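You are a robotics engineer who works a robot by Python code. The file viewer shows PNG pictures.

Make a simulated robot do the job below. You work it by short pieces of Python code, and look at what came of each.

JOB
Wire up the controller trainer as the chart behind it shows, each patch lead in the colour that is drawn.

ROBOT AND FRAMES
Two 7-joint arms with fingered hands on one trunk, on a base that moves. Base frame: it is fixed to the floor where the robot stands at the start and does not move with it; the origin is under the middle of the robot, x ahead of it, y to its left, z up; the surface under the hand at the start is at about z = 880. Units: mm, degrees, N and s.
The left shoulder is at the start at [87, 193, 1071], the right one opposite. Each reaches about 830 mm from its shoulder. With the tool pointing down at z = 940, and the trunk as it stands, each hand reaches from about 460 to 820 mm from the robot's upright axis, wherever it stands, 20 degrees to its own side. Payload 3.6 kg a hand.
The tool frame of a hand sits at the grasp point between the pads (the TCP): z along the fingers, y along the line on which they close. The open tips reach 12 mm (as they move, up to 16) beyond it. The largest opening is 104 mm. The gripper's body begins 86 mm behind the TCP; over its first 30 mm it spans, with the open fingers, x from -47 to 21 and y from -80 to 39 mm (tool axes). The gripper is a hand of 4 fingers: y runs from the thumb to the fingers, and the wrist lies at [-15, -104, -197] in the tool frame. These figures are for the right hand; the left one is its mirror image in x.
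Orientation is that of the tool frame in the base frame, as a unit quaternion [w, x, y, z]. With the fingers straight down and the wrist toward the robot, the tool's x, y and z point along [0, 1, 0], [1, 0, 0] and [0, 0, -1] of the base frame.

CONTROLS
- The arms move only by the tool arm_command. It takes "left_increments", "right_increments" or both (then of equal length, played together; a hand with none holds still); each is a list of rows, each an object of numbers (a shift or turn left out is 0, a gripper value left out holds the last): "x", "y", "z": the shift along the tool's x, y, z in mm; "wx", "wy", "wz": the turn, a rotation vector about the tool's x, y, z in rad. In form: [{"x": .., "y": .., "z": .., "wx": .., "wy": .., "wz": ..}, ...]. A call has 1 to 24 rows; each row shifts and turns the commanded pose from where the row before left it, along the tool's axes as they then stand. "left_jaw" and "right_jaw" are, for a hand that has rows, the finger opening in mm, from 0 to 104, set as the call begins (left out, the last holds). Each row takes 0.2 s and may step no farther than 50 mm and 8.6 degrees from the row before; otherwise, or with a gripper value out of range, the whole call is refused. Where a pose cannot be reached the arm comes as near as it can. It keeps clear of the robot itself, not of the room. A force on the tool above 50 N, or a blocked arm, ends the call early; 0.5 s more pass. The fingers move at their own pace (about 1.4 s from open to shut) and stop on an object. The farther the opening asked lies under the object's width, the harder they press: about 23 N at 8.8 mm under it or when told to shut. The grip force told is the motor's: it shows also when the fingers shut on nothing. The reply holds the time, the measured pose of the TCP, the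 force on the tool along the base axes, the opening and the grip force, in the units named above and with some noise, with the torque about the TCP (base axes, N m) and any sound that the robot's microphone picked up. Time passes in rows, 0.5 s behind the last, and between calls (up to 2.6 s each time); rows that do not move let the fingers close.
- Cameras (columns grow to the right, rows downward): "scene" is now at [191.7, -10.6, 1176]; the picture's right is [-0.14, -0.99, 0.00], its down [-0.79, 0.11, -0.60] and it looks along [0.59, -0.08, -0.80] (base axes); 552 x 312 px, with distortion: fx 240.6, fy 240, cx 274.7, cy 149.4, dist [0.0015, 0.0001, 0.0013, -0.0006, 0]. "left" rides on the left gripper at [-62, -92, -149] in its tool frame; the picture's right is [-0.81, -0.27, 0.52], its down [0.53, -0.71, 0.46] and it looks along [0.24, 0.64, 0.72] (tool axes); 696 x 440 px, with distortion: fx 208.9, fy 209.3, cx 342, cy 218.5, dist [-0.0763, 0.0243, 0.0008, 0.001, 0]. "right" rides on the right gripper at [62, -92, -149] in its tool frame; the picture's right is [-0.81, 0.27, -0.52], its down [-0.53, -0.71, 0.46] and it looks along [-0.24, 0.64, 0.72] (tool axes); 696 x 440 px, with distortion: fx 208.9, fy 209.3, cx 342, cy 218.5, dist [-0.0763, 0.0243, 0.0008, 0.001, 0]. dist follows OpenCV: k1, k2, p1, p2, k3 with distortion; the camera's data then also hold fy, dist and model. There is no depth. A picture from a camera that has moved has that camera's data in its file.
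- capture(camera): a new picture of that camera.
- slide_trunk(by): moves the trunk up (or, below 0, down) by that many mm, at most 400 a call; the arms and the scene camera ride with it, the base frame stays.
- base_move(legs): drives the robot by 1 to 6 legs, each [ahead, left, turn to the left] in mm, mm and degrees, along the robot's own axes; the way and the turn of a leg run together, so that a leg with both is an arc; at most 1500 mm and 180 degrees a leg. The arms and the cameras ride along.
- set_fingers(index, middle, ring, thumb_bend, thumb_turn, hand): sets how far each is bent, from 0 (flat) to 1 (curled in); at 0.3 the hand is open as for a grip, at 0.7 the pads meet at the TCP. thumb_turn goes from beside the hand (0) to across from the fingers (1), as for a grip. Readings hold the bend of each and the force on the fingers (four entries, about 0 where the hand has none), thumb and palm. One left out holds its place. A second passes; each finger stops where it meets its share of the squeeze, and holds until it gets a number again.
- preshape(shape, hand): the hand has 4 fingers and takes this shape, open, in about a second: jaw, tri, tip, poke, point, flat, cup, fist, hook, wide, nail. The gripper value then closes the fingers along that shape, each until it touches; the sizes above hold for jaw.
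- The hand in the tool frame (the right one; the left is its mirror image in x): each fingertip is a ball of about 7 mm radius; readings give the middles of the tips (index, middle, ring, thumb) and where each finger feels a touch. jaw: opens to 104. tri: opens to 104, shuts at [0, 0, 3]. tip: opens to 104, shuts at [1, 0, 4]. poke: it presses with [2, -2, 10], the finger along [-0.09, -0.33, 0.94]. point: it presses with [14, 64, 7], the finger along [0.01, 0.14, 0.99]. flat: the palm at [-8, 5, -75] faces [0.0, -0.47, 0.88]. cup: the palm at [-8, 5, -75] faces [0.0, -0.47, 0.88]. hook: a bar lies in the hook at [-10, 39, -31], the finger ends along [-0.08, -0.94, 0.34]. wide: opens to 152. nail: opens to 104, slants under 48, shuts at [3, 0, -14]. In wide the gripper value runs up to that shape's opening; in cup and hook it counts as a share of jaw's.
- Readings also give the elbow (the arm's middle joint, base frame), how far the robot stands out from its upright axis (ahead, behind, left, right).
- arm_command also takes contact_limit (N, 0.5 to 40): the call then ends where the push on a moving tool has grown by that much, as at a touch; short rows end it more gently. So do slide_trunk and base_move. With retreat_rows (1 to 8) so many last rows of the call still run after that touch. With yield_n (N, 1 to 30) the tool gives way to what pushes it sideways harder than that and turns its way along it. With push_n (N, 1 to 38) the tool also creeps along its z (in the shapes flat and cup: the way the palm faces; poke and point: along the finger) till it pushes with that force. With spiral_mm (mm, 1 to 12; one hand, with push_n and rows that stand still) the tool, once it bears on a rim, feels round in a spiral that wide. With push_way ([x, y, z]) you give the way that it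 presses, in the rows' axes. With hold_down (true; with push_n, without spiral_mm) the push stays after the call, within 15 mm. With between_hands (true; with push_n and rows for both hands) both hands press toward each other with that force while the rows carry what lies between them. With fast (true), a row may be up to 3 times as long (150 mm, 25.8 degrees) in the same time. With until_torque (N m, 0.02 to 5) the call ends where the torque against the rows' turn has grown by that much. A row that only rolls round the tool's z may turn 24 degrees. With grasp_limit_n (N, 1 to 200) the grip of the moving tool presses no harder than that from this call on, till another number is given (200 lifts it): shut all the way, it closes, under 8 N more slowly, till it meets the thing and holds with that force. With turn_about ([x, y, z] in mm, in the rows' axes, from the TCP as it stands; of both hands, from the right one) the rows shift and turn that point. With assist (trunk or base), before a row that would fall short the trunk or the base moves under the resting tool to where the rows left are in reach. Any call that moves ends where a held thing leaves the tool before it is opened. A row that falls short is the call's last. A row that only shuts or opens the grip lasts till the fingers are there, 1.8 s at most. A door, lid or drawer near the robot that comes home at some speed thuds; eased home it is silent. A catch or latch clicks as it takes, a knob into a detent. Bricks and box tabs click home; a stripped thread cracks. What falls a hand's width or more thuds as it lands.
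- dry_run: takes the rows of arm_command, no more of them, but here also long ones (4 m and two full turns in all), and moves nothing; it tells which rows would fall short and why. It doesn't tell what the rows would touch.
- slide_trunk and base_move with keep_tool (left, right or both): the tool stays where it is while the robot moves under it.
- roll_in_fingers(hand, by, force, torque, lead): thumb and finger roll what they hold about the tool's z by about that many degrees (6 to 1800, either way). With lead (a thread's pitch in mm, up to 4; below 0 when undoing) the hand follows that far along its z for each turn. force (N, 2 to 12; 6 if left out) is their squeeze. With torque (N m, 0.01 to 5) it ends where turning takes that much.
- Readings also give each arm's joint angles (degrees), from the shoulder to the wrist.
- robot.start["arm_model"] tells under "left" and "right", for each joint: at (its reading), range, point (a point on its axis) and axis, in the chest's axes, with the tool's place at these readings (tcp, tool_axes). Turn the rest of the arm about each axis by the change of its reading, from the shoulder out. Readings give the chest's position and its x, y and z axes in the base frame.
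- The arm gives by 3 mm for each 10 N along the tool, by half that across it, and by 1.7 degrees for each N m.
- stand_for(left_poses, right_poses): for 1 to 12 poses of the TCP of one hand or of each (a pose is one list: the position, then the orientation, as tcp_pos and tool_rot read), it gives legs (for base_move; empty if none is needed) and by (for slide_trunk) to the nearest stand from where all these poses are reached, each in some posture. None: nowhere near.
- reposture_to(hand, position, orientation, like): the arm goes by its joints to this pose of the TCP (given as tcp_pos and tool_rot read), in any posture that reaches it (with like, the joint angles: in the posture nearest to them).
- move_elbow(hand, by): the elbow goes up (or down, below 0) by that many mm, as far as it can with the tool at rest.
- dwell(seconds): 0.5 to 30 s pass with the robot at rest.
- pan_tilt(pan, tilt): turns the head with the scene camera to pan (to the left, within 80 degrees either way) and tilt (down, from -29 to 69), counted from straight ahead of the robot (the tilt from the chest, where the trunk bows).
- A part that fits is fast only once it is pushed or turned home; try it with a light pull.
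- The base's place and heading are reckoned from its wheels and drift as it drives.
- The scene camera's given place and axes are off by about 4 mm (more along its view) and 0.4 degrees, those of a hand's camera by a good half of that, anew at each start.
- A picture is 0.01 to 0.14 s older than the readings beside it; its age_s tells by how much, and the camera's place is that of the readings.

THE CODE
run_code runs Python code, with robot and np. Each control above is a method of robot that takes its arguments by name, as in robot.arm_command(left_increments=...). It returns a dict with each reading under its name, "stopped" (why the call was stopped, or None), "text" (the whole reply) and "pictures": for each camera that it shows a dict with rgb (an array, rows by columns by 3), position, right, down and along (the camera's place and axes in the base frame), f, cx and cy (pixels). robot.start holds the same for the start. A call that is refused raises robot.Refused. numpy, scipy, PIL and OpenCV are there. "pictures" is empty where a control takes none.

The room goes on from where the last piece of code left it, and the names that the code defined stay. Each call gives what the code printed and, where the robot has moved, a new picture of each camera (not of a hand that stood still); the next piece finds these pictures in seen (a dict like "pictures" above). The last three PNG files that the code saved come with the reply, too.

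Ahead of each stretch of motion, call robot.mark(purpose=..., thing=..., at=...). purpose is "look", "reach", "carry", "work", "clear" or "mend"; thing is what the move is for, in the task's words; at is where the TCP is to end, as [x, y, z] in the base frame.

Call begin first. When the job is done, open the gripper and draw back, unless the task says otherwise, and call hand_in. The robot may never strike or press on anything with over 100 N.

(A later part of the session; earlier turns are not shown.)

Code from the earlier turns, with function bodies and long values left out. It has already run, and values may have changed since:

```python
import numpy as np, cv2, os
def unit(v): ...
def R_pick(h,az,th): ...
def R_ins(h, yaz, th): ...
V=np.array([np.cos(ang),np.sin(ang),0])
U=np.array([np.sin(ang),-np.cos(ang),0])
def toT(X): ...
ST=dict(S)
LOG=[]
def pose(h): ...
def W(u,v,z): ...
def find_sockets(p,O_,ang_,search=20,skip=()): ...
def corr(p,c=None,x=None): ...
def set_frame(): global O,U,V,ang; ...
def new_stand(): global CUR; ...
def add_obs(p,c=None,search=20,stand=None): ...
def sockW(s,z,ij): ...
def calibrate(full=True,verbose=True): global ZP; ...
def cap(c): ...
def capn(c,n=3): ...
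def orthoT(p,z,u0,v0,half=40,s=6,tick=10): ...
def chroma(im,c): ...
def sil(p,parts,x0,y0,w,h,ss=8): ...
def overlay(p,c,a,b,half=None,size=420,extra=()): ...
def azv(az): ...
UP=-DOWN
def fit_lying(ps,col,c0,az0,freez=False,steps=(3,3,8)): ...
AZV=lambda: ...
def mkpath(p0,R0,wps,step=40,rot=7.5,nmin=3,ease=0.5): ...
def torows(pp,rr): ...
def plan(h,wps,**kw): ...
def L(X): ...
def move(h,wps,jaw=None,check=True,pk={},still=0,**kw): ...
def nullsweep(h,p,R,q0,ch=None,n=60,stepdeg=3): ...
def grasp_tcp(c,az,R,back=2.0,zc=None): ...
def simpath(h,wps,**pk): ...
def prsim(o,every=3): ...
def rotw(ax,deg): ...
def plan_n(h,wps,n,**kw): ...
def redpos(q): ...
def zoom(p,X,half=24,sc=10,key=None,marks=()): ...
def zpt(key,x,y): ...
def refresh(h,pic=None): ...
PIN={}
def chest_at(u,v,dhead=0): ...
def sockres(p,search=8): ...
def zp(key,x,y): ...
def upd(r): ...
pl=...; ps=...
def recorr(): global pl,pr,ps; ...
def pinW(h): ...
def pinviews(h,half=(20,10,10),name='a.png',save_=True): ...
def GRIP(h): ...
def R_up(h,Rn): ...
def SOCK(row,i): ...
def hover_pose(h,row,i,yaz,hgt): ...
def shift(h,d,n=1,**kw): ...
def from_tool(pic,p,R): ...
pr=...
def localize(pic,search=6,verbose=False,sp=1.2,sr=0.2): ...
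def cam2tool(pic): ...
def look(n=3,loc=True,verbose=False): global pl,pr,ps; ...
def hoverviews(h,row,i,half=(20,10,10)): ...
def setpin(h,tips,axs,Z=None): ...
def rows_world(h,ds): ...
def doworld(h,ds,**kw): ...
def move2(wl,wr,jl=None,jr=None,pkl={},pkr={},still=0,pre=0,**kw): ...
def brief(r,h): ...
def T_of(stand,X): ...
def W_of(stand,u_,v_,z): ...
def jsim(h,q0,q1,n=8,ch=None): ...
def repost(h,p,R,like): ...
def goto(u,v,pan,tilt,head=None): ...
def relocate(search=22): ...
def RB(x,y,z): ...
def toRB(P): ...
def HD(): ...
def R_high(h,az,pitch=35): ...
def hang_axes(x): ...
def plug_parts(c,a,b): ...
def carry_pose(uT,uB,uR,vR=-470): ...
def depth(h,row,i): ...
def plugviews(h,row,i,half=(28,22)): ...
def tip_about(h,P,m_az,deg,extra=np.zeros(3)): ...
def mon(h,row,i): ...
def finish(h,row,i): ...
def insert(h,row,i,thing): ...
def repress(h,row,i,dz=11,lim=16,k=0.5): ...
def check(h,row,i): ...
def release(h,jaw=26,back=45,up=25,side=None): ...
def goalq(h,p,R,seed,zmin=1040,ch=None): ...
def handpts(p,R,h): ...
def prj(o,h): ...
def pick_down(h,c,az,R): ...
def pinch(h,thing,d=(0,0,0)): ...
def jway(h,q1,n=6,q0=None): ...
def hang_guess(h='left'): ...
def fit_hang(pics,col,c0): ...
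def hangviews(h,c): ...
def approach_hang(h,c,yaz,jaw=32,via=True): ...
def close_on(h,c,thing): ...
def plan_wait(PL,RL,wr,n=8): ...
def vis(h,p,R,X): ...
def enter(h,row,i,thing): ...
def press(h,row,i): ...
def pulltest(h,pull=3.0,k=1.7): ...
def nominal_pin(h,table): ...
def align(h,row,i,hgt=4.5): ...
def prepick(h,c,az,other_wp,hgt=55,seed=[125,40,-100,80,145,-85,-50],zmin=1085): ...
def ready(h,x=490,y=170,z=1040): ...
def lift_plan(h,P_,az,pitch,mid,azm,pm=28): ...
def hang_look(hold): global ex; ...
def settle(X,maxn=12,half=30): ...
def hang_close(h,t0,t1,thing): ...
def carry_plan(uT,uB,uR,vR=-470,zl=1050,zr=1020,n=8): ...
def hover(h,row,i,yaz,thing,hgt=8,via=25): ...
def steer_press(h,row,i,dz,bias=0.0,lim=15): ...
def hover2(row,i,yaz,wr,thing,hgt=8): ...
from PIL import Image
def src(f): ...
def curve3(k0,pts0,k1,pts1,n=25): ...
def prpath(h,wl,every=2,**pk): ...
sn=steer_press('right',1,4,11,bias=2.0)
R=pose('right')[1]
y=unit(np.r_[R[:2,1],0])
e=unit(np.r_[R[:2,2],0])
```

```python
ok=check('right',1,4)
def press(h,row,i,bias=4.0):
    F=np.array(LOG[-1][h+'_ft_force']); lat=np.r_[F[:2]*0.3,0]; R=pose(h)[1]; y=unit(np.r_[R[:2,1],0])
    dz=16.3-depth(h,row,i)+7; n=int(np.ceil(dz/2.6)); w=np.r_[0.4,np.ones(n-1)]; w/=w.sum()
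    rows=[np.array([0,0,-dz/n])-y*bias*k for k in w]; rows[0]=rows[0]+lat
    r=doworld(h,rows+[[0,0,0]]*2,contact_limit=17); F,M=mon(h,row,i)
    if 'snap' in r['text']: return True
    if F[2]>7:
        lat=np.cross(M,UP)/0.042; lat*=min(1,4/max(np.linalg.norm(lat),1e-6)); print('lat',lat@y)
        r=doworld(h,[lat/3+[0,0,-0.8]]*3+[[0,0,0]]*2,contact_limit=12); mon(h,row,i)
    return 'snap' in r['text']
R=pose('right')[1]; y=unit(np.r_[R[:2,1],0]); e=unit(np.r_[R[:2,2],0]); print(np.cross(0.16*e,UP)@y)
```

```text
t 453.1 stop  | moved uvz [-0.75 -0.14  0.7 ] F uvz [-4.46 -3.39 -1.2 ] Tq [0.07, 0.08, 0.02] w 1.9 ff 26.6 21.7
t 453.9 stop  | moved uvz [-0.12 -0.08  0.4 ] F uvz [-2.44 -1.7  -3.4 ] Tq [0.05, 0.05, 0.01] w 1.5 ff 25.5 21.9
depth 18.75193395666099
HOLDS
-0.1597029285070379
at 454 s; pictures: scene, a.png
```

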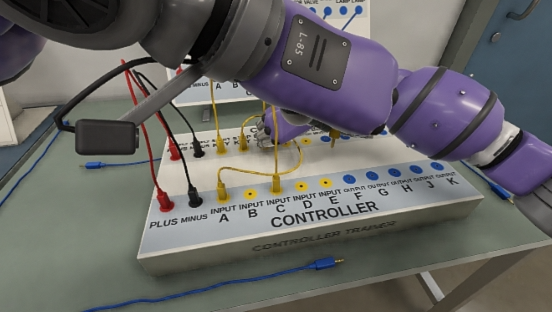

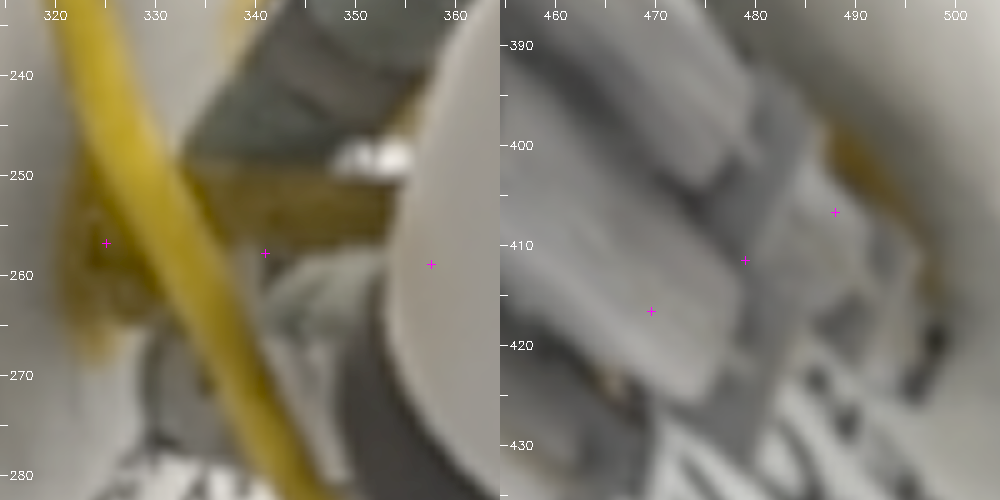

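```python
p,R=pose('right'); e=unit(np.r_[R[:2,2],0])
robot.mark(purpose="clear", thing="yellow plug in BOX SENSOR", at=L(p-35*e+[0,0,40]+15*U))
release('right',back=35,up=40,side=15*U)
look(); pinviews('left',half=(20,10,20))
```

```text
right t 455.8 stop: None | T [208.6  87.2 935.7] F [-0.6, 1.2, -0.1] w 23.2 ff 0.0 q [ 97  52 -52 102 111 -62 -96] elbowT [ 532. -191.  995.]
at 456 s; pictures: scene, right, a.png
```

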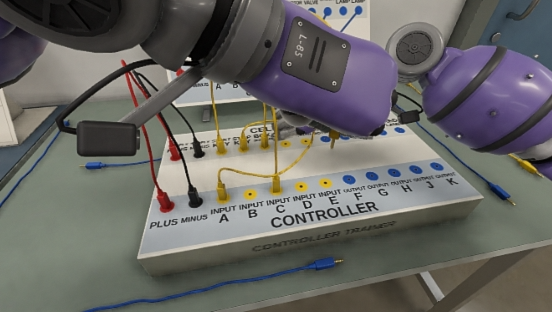

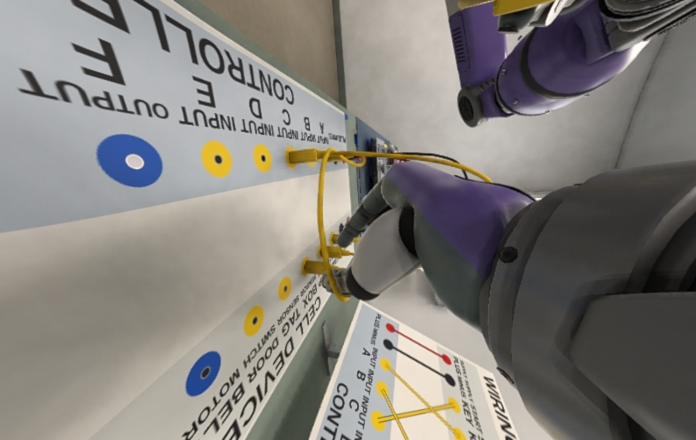

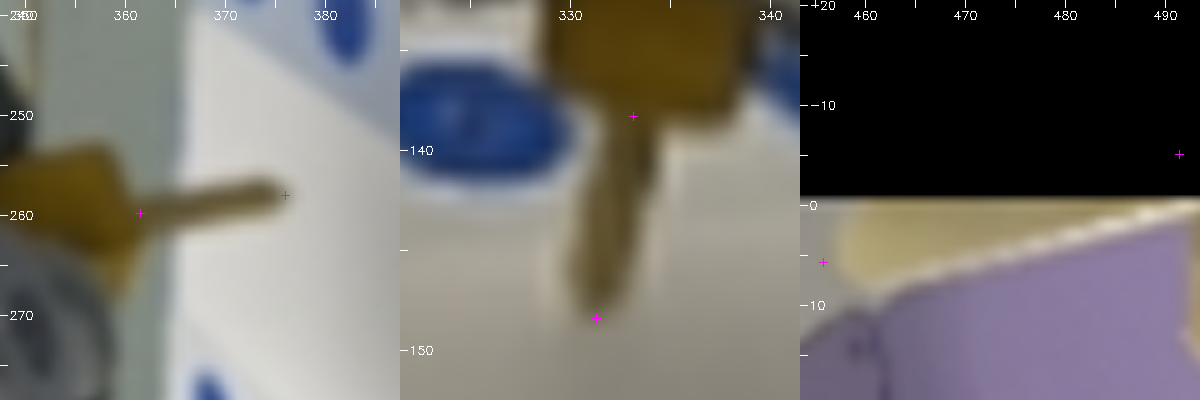

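```python
p,R=pose('right'); th=p+R@np.array(ST['right_fingertips'][3]); print(toT(th))
Image.fromarray(np.hstack([zoom(pr,th,half=50,sc=6,key=0,marks=[th]),zoom(ps,th,half=50,sc=6,key=1,marks=[th]),zoom(pl,th,half=50,sc=6,key=2,marks=[th])])).save('a.png')
```

```text
[225.31 100.13 933.15]
at 456 s; pictures: a.png
```

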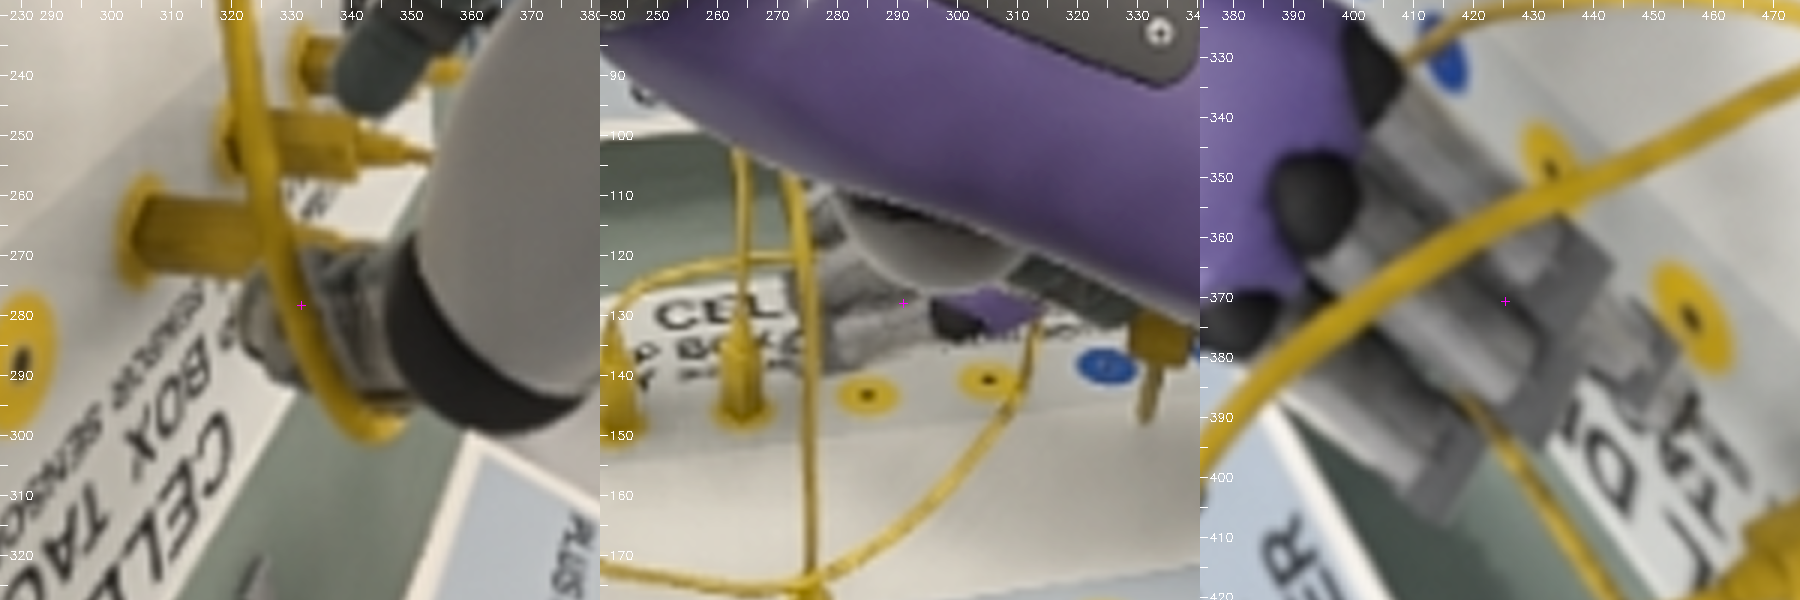

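```python
p,R=pose('right')
robot.mark(purpose="clear", thing="right hand out of the curl", at=L(p+[0,0,42]-5*U))
r=move('right',[(p+[0,0,42]-5*U,R)],pk=dict(step=15),still=1)
look(); p,R=pose('right'); th=p+R@np.array(ST['right_fingertips'][3]); print(toT(th))
Image.fromarray(np.hstack([zoom(pr,th,half=50,sc=6,key=0,marks=[th]),zoom(ps,th,half=50,sc=6,key=1,marks=[th]),zoom(pl,th,half=50,sc=6,key=2,marks=[th])])).save('a.png')
```

```text
right t 457.2 stop: None | T [206.1  90.1 975.1] F [0.9, 0.2, 0.0] w 25.6 ff 0.0 q [102  50 -50 101 112 -66 -91] elbowT [ 526. -180. 1007.]
   err [ 2.17 -1.7  -2.76] deg 0.22
[224.24 103.   973.29]
at 458 s; pictures: scene, right, a.png
```

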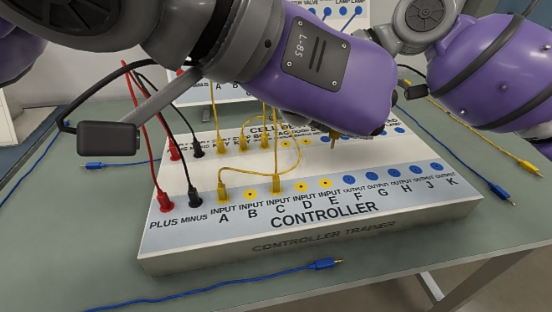

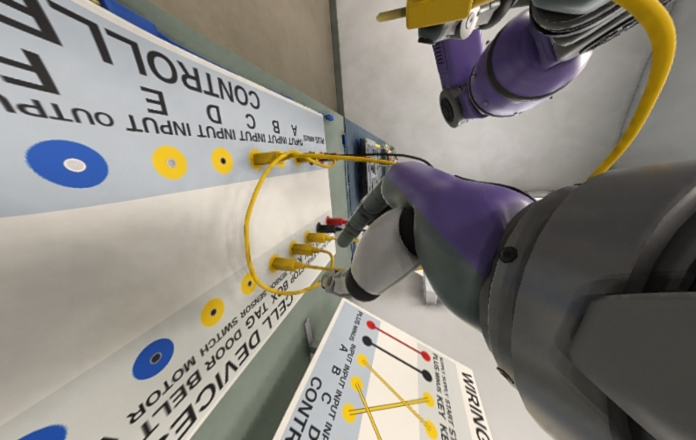

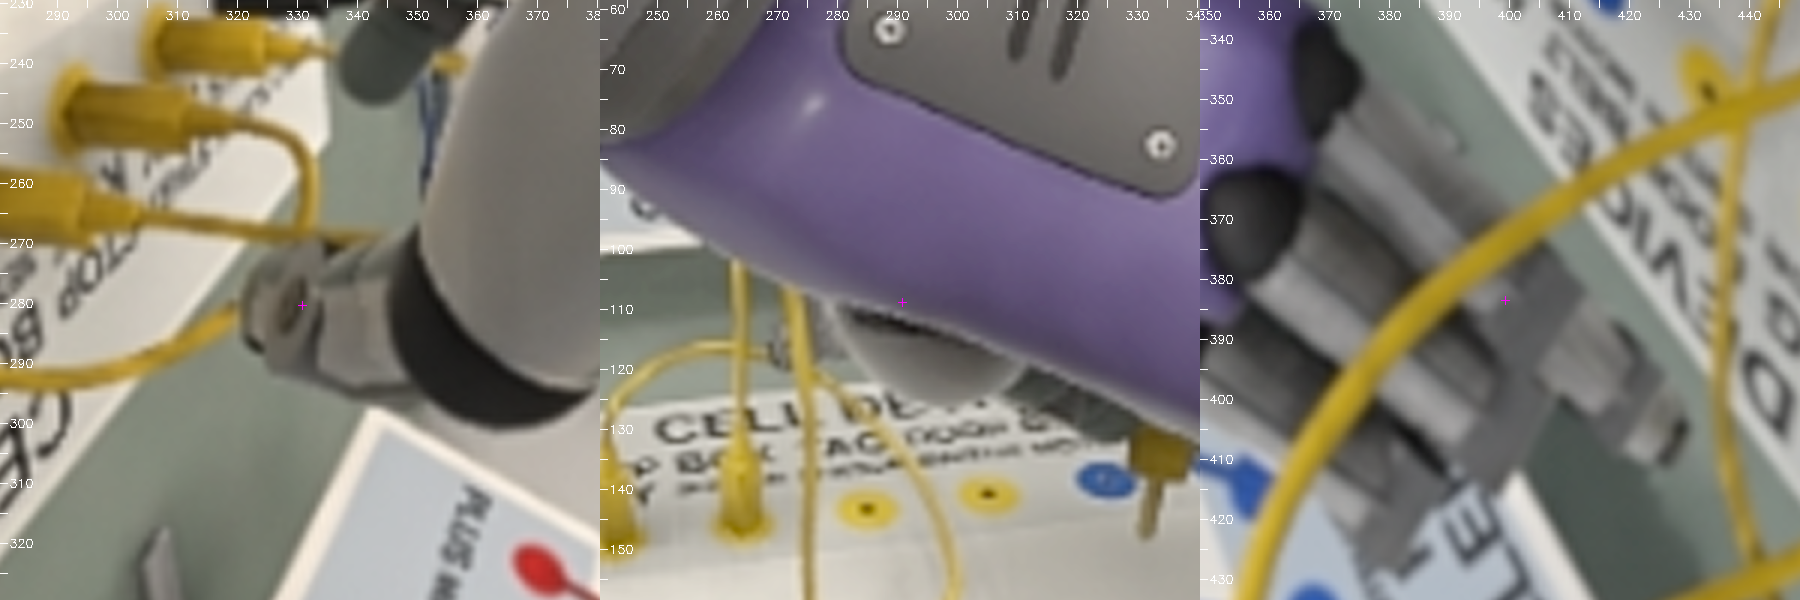

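```python
r=hover2(0,6,-97,[(W(390,130,995),R_ins('right',AZV()+120,40))],'yellow plug to INPUT E')
print(ST['left_finger forces'])
```

```text
[142.  24. -86. 125.  71. -46.  -9.] e 0.0 0.0 elbow [-183.  -94. 1168.] wrist [ 104. -129. 1175.]
[131.  15. -96. 120.  43. -54.  13.] e 0.0 0.0 elbow [-138.  -70. 1110.] wrist [ 146. -113. 1076.]
left t 459.4 stop: None | T [264.6  -4.5 919.9] F [0.4, 0.1, 0.2] w 6.6 ff 8.9 q [129  16 -95 120  42 -55  12] elbowT [-137.  -72. 1098.]
   err [-3.59 -0.48 -3.21]
right t 459.4 stop: None | T [389.8 126.9 996.2] F [-0.5, -0.6, 0.3] w 25.1 ff 0.0 q [ 109   54  -46   69  118  -94 -114] elbowT [ 540. -188. 1044.]
   err [-3.03 -0.5   1.2 ]
pin tip - socket (u,v,z) [ 0.46 -1.96  5.51] axis [ 0.2 -0.1]
[8.9, 0.0, 0.1, 0.0, 8.9, 0.1]
at 460 s; pictures: scene, right, left, a.png
```

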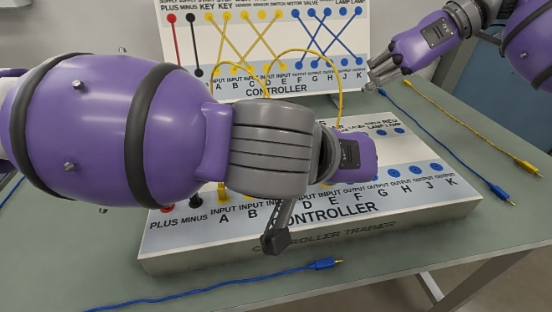

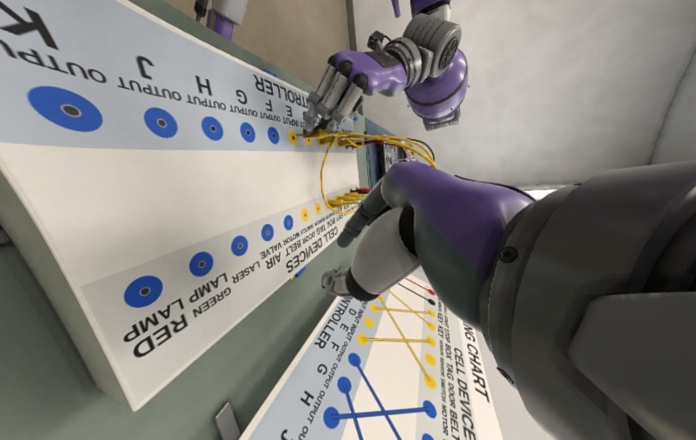

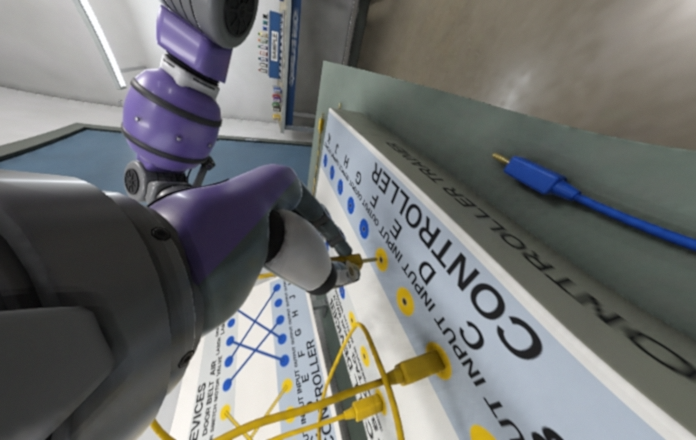

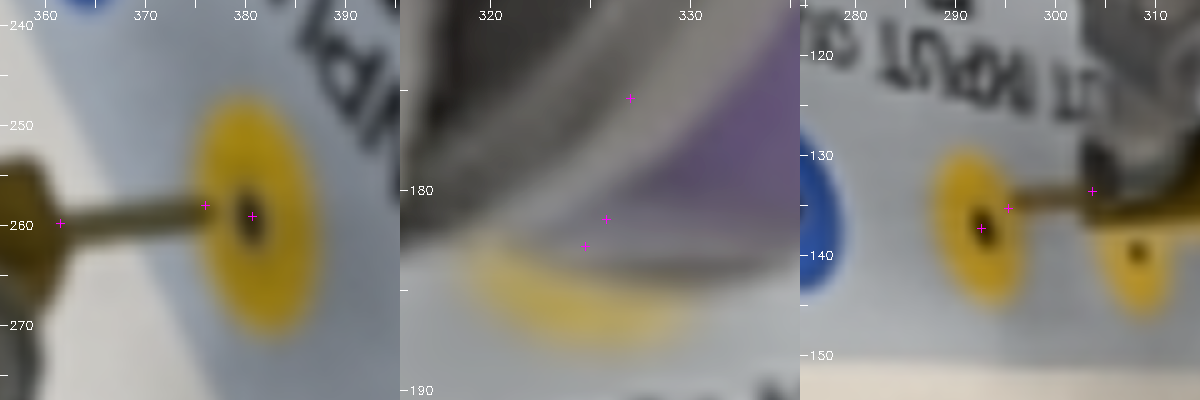

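```python
setpin('left',[(216,211),None,(1001,201)],[(65,226),None,(1085,197)])
```

```text
left tip T [263.43  -2.37 885.79] [array([ 0.1, -0.1]), array([0.7, 0.6])] axis uv [-5.7 -6.2] plane res [0.4, 1.8] tool (array([-23.91,  -1.91,  25.32]), array([-0.77, -0.09,  0.63])) dir from grip [-0.7   0.    0.71]
at 460 s; pictures: none, as the robot has not moved
```

```python
look(10); hoverviews('left',0,6,half=(20,10,10))
```

```text
pin tip - socket (u,v,z) [-0.63 -2.43  4.96] axis [-5.8 -6.2]
at 460 s; pictures: a.png
```

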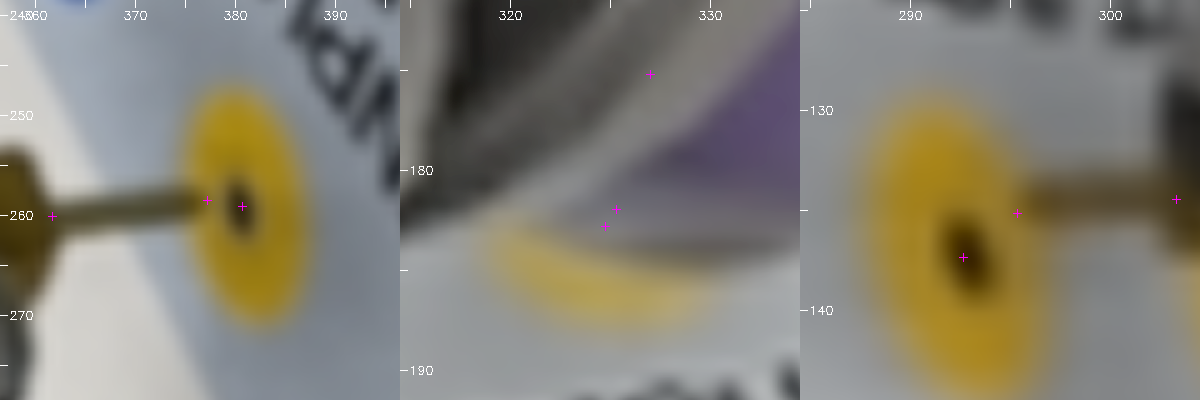

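```python
setpin('left',[(208,201),None,(1018,203)],[(60,216),None,(1160,199)])
p,R=pose('left'); R1=R_up('left',R); s=SOCK(0,6)
robot.mark(purpose="carry", thing="yellow plug to INPUT E", at=L(s+[0,0,4.5]-R1@PIN['left'][0]))
align('left',0,6)
```

```text
left tip T [262.91  -2.88 886.06] [array([ 0., -0.]), array([0.2, 0.2])] axis uv [-6.  -6.6] plane res [0.3, 2.2] tool (array([-24.12,  -2.32,  24.82]), array([-0.77, -0.09,  0.63])) dir from grip [-0.71 -0.01  0.7 ]
left t 460.7 stop: None | T [262.3  -4.4 919.4] F [0.1, 0.6, -0.1] w 7.2 ff 9.8 q [123  18 -95 125  26 -57  17] elbowT [-154.  -73. 1068.]
   err [-0.62  0.34 -0.43] deg 0.33
pin tip - socket (u,v,z) [-0.78 -0.29  5.48] axis [-0.3 -0. ]
at 461 s; pictures: scene, left, a.png
```

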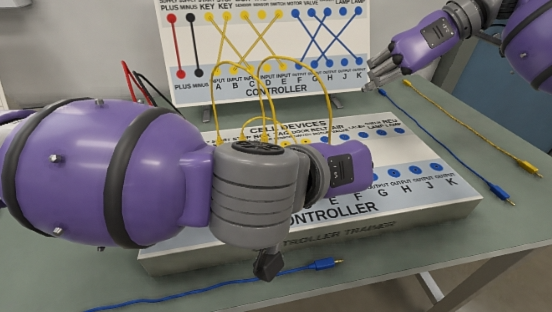

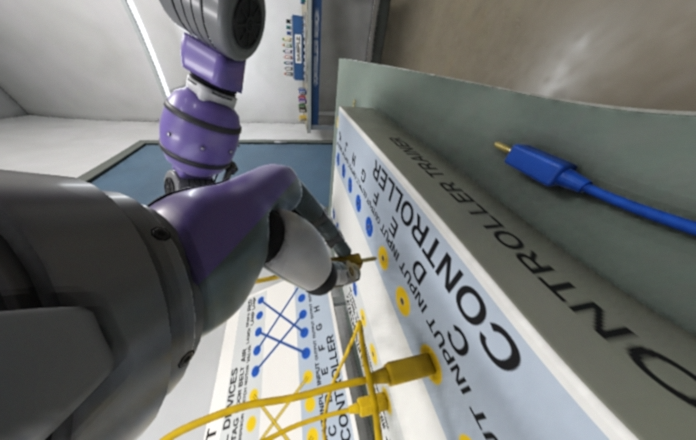

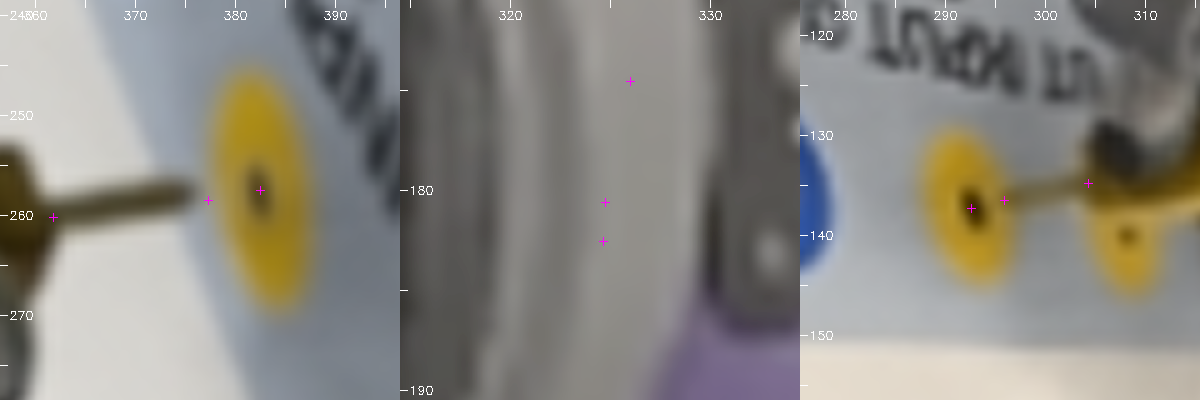

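```python
setpin('left',[(196,192),None,(1005,201)],[(55,213),None,(1085,188)])
def finish(h,row,i):
    g=LOG[-1][h+'_finger forces'][0]
    if not press(h,row,i,bias=(4.0 if h=='right' else 3.0)*min(g,23)/22):
        look(); plugviews(h,row,i); print('NO SNAP'); return False
    return check(h,row,i)
insert('left',0,6,'yellow plug into INPUT E')
```

```text
left tip T [264.44  -0.14 887.14] [array([-0.,  0.]), array([-0.2, -0.1])] axis uv [2.9 0. ] plane res [0.3, 1.5] tool (array([-23.42,  -1.07,  24.62]), array([-0.77, -0.03,  0.64])) dir from grip [-0.71  0.02  0.7 ]
correct -0.43626303155183277 0.13951279043038053 -6.254208602302128 tilt [2.9  0.05]
left t 461.5 stop: None | T [262.9  -3.5 918.4] F [0.6, 0.1, 0.0] w 7.2 ff 9.8 q [125  17 -96 124  29 -58  15] elbowT [-147.  -69. 1075.]
   err [0.34 0.66 0.26] deg 0.38
then -0.11316471538122957 -1.286879922666118 -4.167010188121026
t 463.8 stop  | moved uvz [ -1.94  -2.22 -10.8 ] F uvz [-0.17  0.14  1.6 ] Tq [0.04, 0.02, 0.02] w 7.2 ff 17.6 17.6
pin tip - socket (u,v,z) [-1.36  0.11 -5.34] axis [ 0.3 -0.1]
   F(e,y,z) [ 0.1 -0.2  1.6] M(e,y) [ 0.04 -0.03] idx [-2.2  9.2  3.3] thumb [ -1.9 -12.4   3.4] grip [-3.4 -2.4 24.7]
t 466.1 stop  | moved uvz [ -0.98   0.22 -11.9 ] F uvz [ 2.99 -1.3   8.7 ] Tq [-0.07, -0.04, -0.01] w 6.9 ff 24.9 21.7
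EXTRA ['heard: snap']
   F(e,y,z) [-0.8  3.1  8.7] M(e,y) [0.   0.01] idx [-0.9 10.2  4. ] thumb [-0.1 -8.9  2.5] grip [-0.9 -2.2 13.4]
t 467.2 stop  | moved uvz [1.18 0.24 1.1 ] F uvz [ 4.48 -0.61  0.1 ] Tq [-0.05, -0.03, 0.02] w 6.9 ff 24.2 20.4
t 467.9 stop  | moved uvz [0.52 0.5  1.2 ] F uvz [ 2.69  0.11 -4.4 ] Tq [-0.01, 0.0, -0.02] w 6.8 ff 22.7 20.8
depth 16.0941002865992
HOLDS
at 468 s; pictures: scene, left, a.png
```

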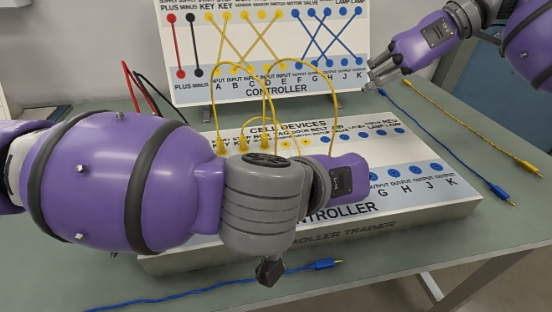

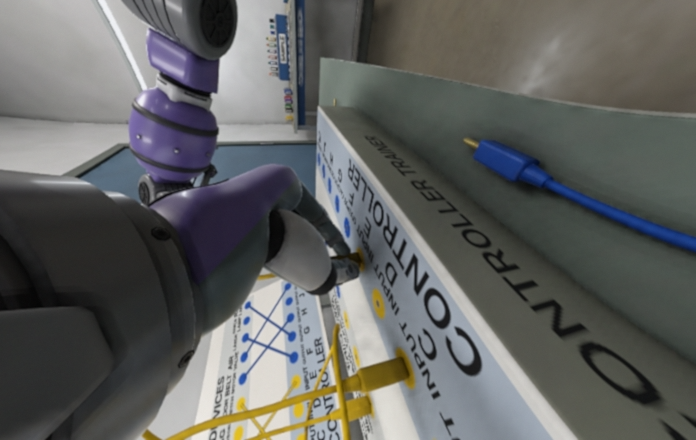

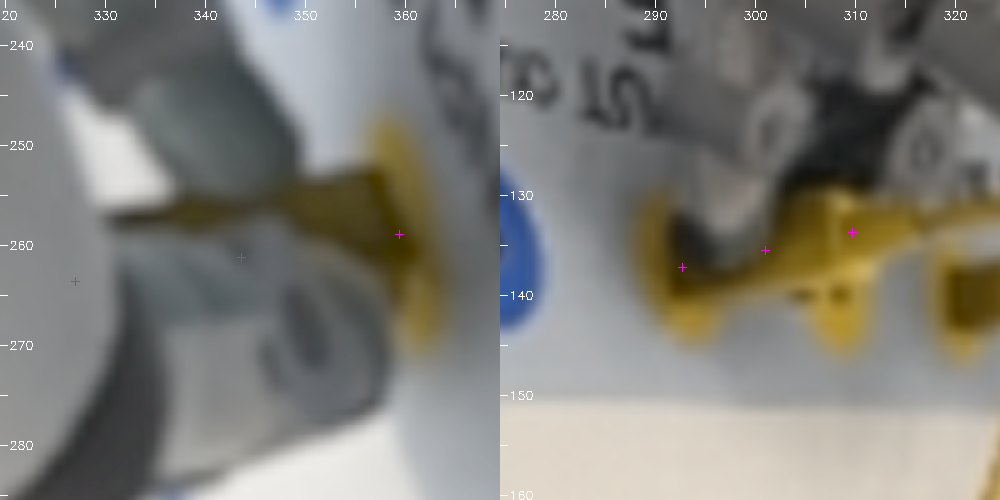

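```python
p,R=pose('left')
robot.mark(purpose="clear", thing="yellow plug in INPUT E", at=L(p-68*V+[0,0,40]))
print(robot.dry_run(left_increments=plan('left',[(p-68*V+[0,0,40],R)],step=25))['text'][:100])
release('left',jaw=26,back=68,up=40)
look()
c=W(740.4,6.1,825.8); Rp=R_pick('left',AZV()+180.5,45); tg=grasp_tcp(c,AZV()+180.5,Rp,back=1.0)
for uv in [(790,-470),(790,-450),(820,-460)]:
    ns=nullsweep('left',tg,Rp,[109,30,-86,76,134,-84,-35],chest_at(*uv))
    print(uv,[(np.round(q).astype(int).tolist(),int(pts[3][2])) for q,pts in ns if 990<pts[3][2]<1060][::2])
Image.fromarray(ps['rgb']).resize((1104,624),Image.LANCZOS).save('s.png')
```

```text
every row is in reach
left fingertips at the last pose, as now bent (base frame): [[455.0, -347.0, 9
left t 469.7 stop: None | T [248.9 -72.3 935.3] F [-0.3, -0.7, -0.2] w 28.1 ff 0.1 q [127  15 -93 137  30 -71  22] elbowT [-134.  -69. 1088.]
(790, -470) [([108, 23, -81, 58, 131, -93, -41], 995), ([112, 23, -90, 58, 138, -91, -43], 1011), ([116, 23, -98, 58, 145, -88, -46], 1026), ([120, 22, -106, 58, 151, -86, -50], 1042), ([123, 21, -115, 58, 158, -85, -53], 1056)]
(790, -450) [([122, 26, -110, 66, 154, -81, -49], 1053), ([118, 27, -102, 66, 147, -83, -46], 1036), ([114, 27, -94, 66, 141, -86, -42], 1019), ([109, 27, -86, 66, 135, -88, -39], 1001)]
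(820, -460) [([122, 27, -111, 63, 154, -85, -52], 1053), ([118, 28, -102, 63, 147, -87, -49], 1037), ([114, 29, -94, 63, 141, -90, -45], 1020), ([110, 29, -86, 63, 135, -92, -42], 1004)]
at 470 s; pictures: scene, left, s.png
```

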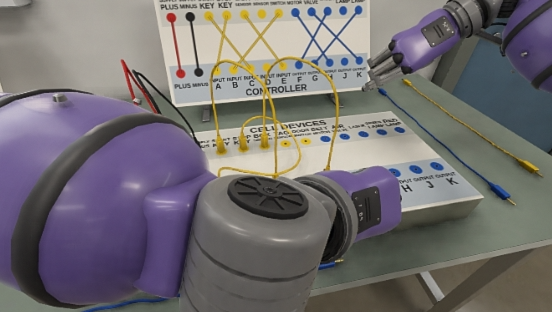

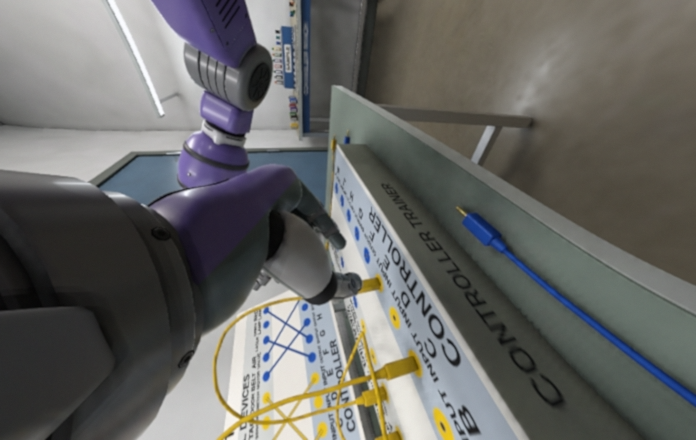

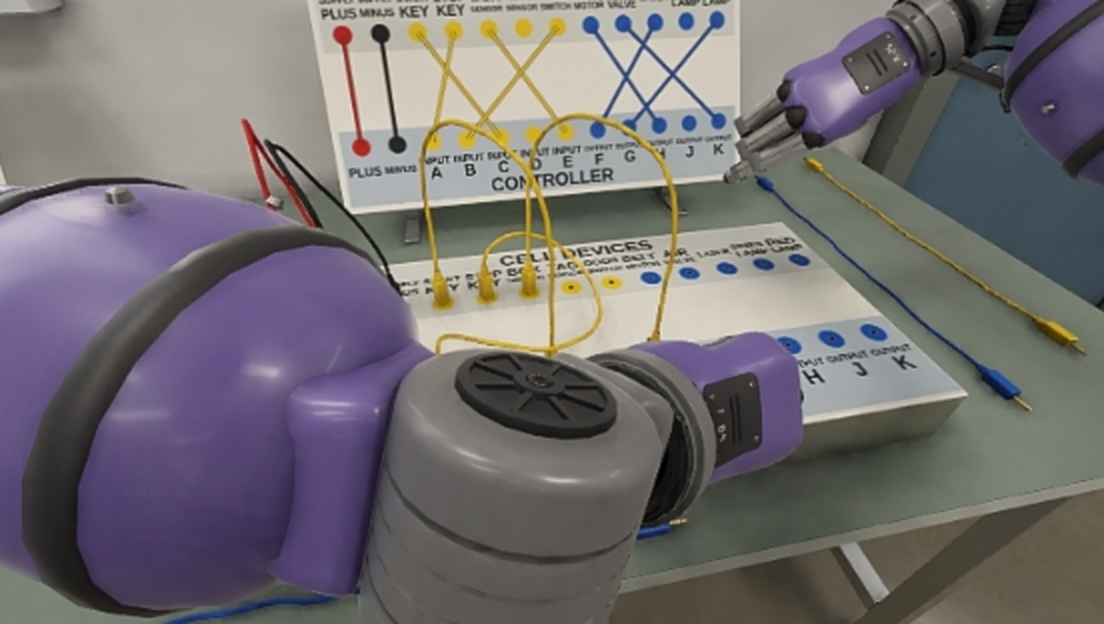

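```python
x,y,hd=ST['robot x, y, heading']
robot.mark(purpose="reach", thing="fourth yellow lead", at=L(W(740,6,880)))
tgt=W(812,-468,0); d=rotw(UP,-hd)@(tgt-[x,y,0]); print(d)
r=upd(robot.base_move(legs=[[-22.,-400.,0.],[float(d[0]+22),float(d[1]+400),0.]])); new_stand()
print(r['stopped'],r['robot x, y, heading'],r['time'])
r=upd(robot.pan_tilt(pan=18,tilt=36))
```

```text
[   8.64 -703.68    0.  ]
None [186.0, -958.2, 12.1] 476.7
at 478 s; pictures: scene, right, left
```

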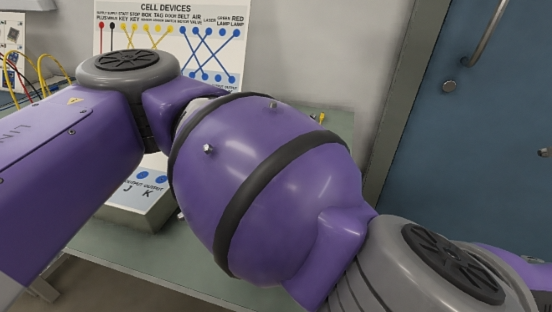

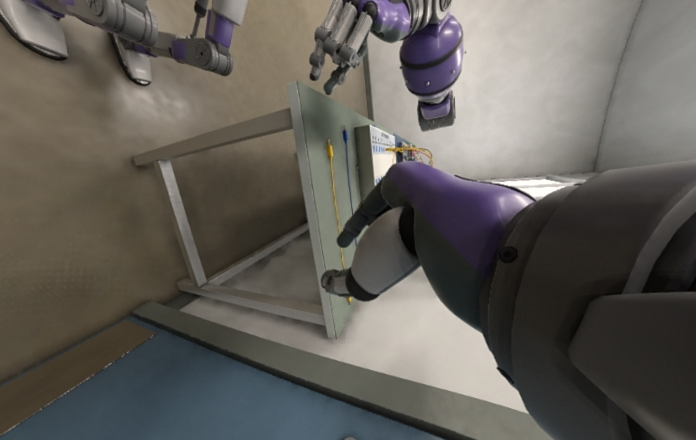

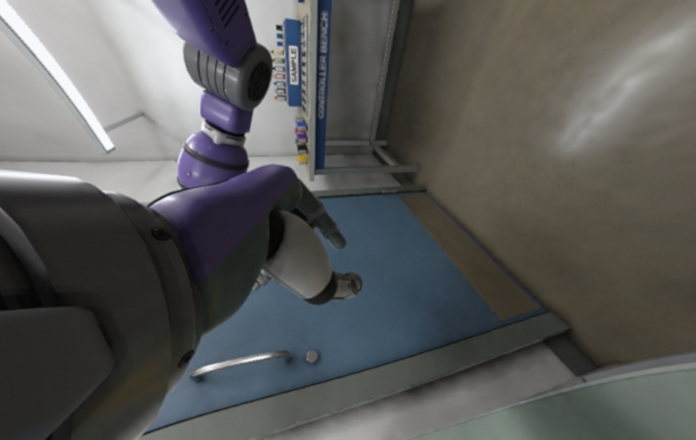

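```python
look(loc=False)
c0=W(740.4,6.1,825.8)
Image.fromarray(np.hstack([zoom(pr,c0,half=40,sc=8,key=0,marks=[c0,W(616.7,-41,825.8)]),zoom(ps,SOCK(0,11),half=40,sc=8,key=1,marks=[SOCK(0,11),SOCK(0,10)])])).save('a.png')
print(toRB(c0))
```

```text
[474.99  72.58 825.8 ]
at 478 s; pictures: a.png
```

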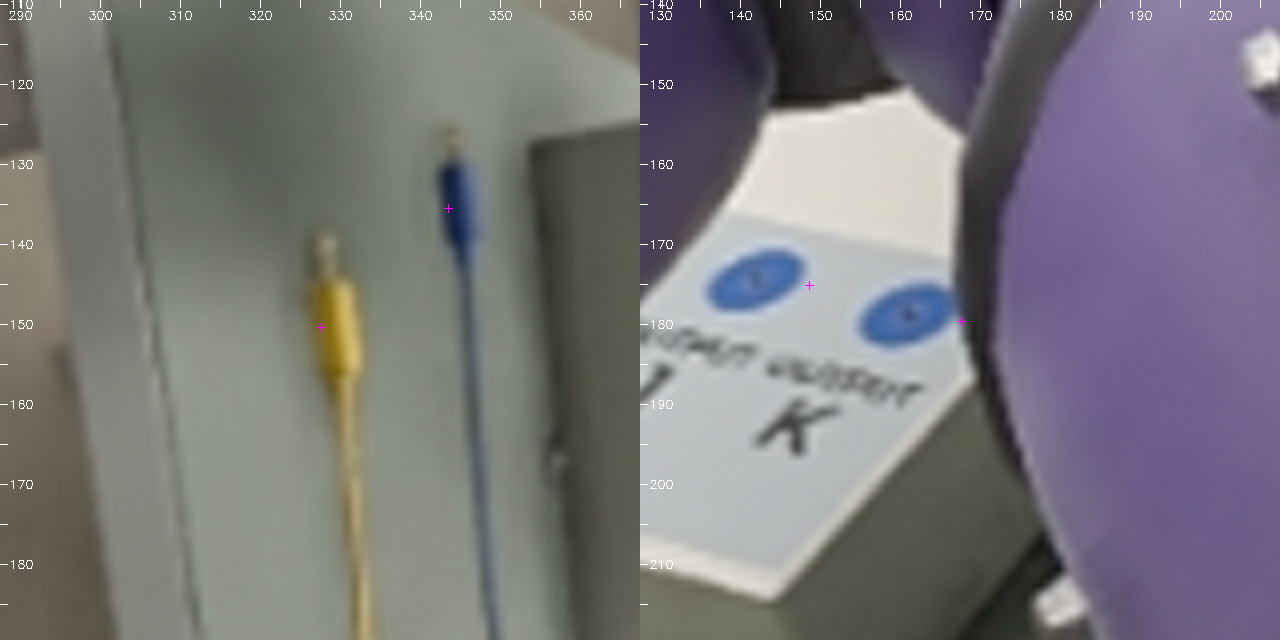

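```python
c=c0-13*U; az=AZV()+180.5; Rp=R_pick('left',az,45)
pre=grasp_tcp(c,az,Rp,back=1.0)+[0,0,50]
wl=[(pre,Rp)]; prpath('left',wl,rot=8)
robot.mark(purpose="reach", thing="fourth yellow lead: near plug", at=L(pre-[0,0,50]))
r=move('left',wl,jaw=36,pk=dict(rot=8))
```

```text
[127  18 -92 137  35 -68  21] e 0 tcp [940. -70. 933.] kn [986. -98. 977.] cam [ 829. -209.  987.] elb [ 550.  -73. 1090.] wr [ 815. -189. 1076.]
[129  28 -90 132  58 -55  12] e 0 tcp [903. -56. 924.] kn [950. -71. 973.] cam [ 795. -176. 1016.] elb [ 496.  -90. 1100.] wr [ 783. -132. 1096.]
[130  35 -91 123  85 -49  -6] e 0 tcp [866. -42. 915.] kn [914. -43. 964.] cam [ 761. -133. 1038.] elb [ 463. -107. 1102.] wr [ 750.  -70. 1104.]
[127  38 -89 111 109 -55 -23] e 0 tcp [829. -29. 905.] kn [878. -15. 952.] cam [ 728.  -83. 1051.] elb [ 449. -114. 1087.] wr [ 717.   -4. 1097.]
[123  38 -88  96 124 -67 -33] e 0 tcp [792. -15. 896.] kn [841.  12. 936.] cam [ 695.  -28. 1053.] elb [ 451. -112. 1069.] wr [ 683.   60. 1076.]
[119  34 -88  79 135 -82 -38] e 0 tcp [755.  -1. 887.] kn [805.  36. 917.] cam [ 661.   29. 1044.] elb [ 465. -105. 1052.] wr [ 648.  120. 1042.]
[117  30 -89  63 141 -94 -41] e 0 tcp [727.   9. 880.] kn [777.  52. 901.] cam [ 635.   70. 1029.] elb [ 486.  -96. 1038.] wr [ 622.  159. 1009.]
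left t 481.1 stop: None | T [729.   10.5 878.6] F [0.0, -0.2, 0.1] w 36.6 ff 0.1 q [115  30 -86  62 138 -96 -40] elbowT [ 490.  -96. 1030.]
   err [ 1.49 -1.36 -1.09] deg 0.45
at 481 s; pictures: scene, left
```

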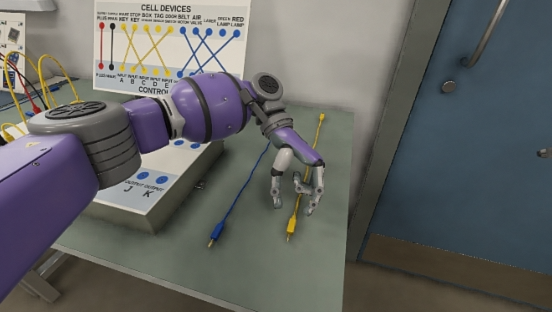

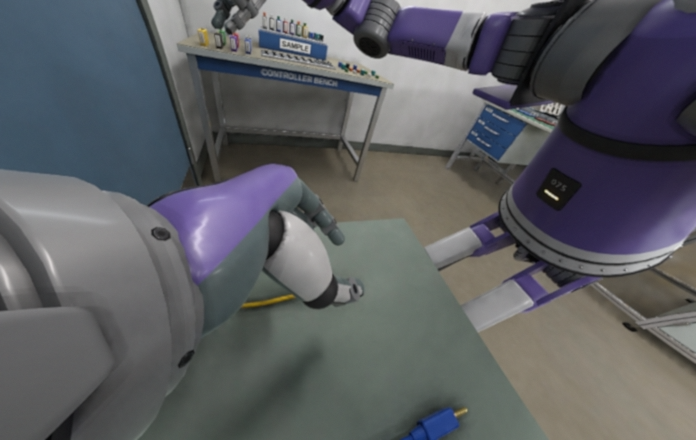

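```python
relocate()
c0=W(740.4,6.1,825.8)
c,az=fit_lying([ps],'y',c0,AZV()+180.5); c,az=fit_lying([ps],'y',c,az)
print(toT(c),az-AZV(),toRB(c))
cb,ab=fit_lying([ps,pl],'b',W(616.7,-41,825.8),AZV()+180); print('blue',toT(cb),ab-AZV())
Image.fromarray(np.hstack([overlay(q,c,azv(az),UP,size=400) for q in (ps,pr)]+[overlay(q,cb,azv(ab),UP,size=400) for q in (ps,pl)])).save('a.png')
```

```text
sockets seen [4, 1, 0] O [454.06 -55.65 880.88] ang 13.56 robot T [ 814.76 -472.16] heading rel -1.5 L [740.57   8.44 879.35] R [1109.14  119.08  996.99]
[742.44   8.14 825.8 ] 179.37259217161537 [478.3   84.53 825.8 ]
blue [614.33 -45.8  825.8 ] 179.0447821280221
at 481 s; pictures: a.png
```

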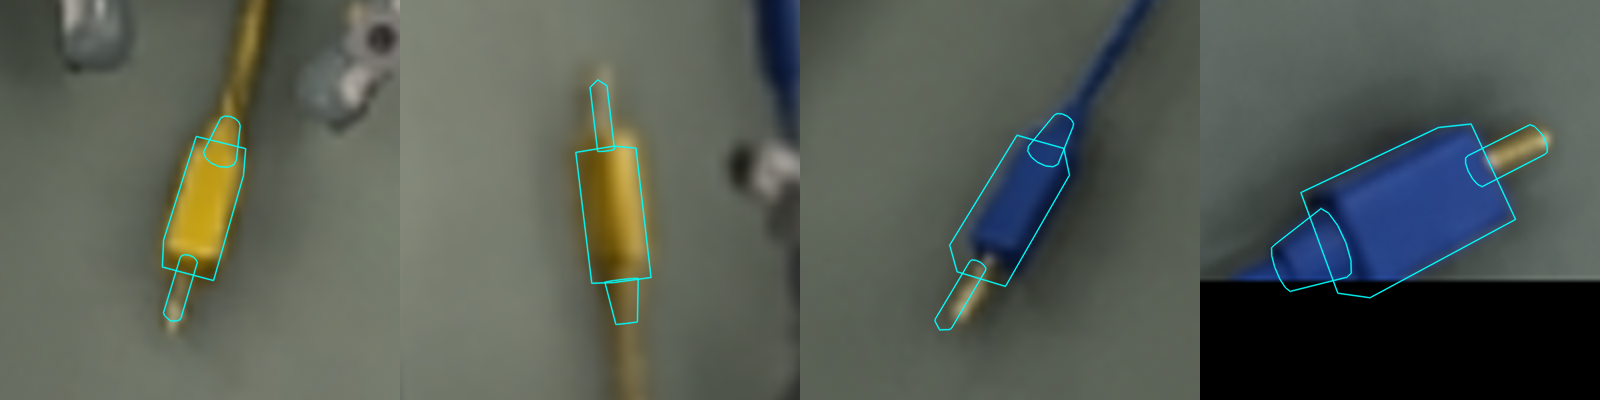

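```python
c=c+2.5*azv(az); az=AZV()+180; Rp=R_pick('left',az,45)
dd=pick_down('left',c,az,Rp)
print(ST['left_fingertips'])
```

```text
left t 481.9 stop: None | T [744.1   8.4 841.6] F [0.8, -0.3, 0.2] w 36.6 ff 0.1 q [111  28 -86  60 136 -94 -43] elbowT [ 506.  -98. 1015.]
   err [-0.09 -1.72 -0.19] deg 0.36
left t 483.3 stop: stopped in row 4 (left hand): the force on the tool changed by as much as was asked; the commanded pose now lies on the row's line, as far along as the tool got | T [745.    9.5 832.3] F [-0.7, -0.8, 1.1] w 37.9 ff 0.1 q [111  28 -88  59 136 -93 -44] elbowT [ 509.  -95. 1011.]
   err [ 1.21 -2.32  4.01] deg 0.36
finger forces [0.1, 0.0, 0.0, 0.0, 1.3, 0.0]
grip - plug (along, across, z) [-0.2  -0.28  3.6 ]
[[-0.1, 25.2, 3.8], [8.1, -3.9, -46.6], [25.2, -7.3, -56.3], [-0.2, -26.3, 2.3]]
at 483 s; pictures: scene, left, a.png
```

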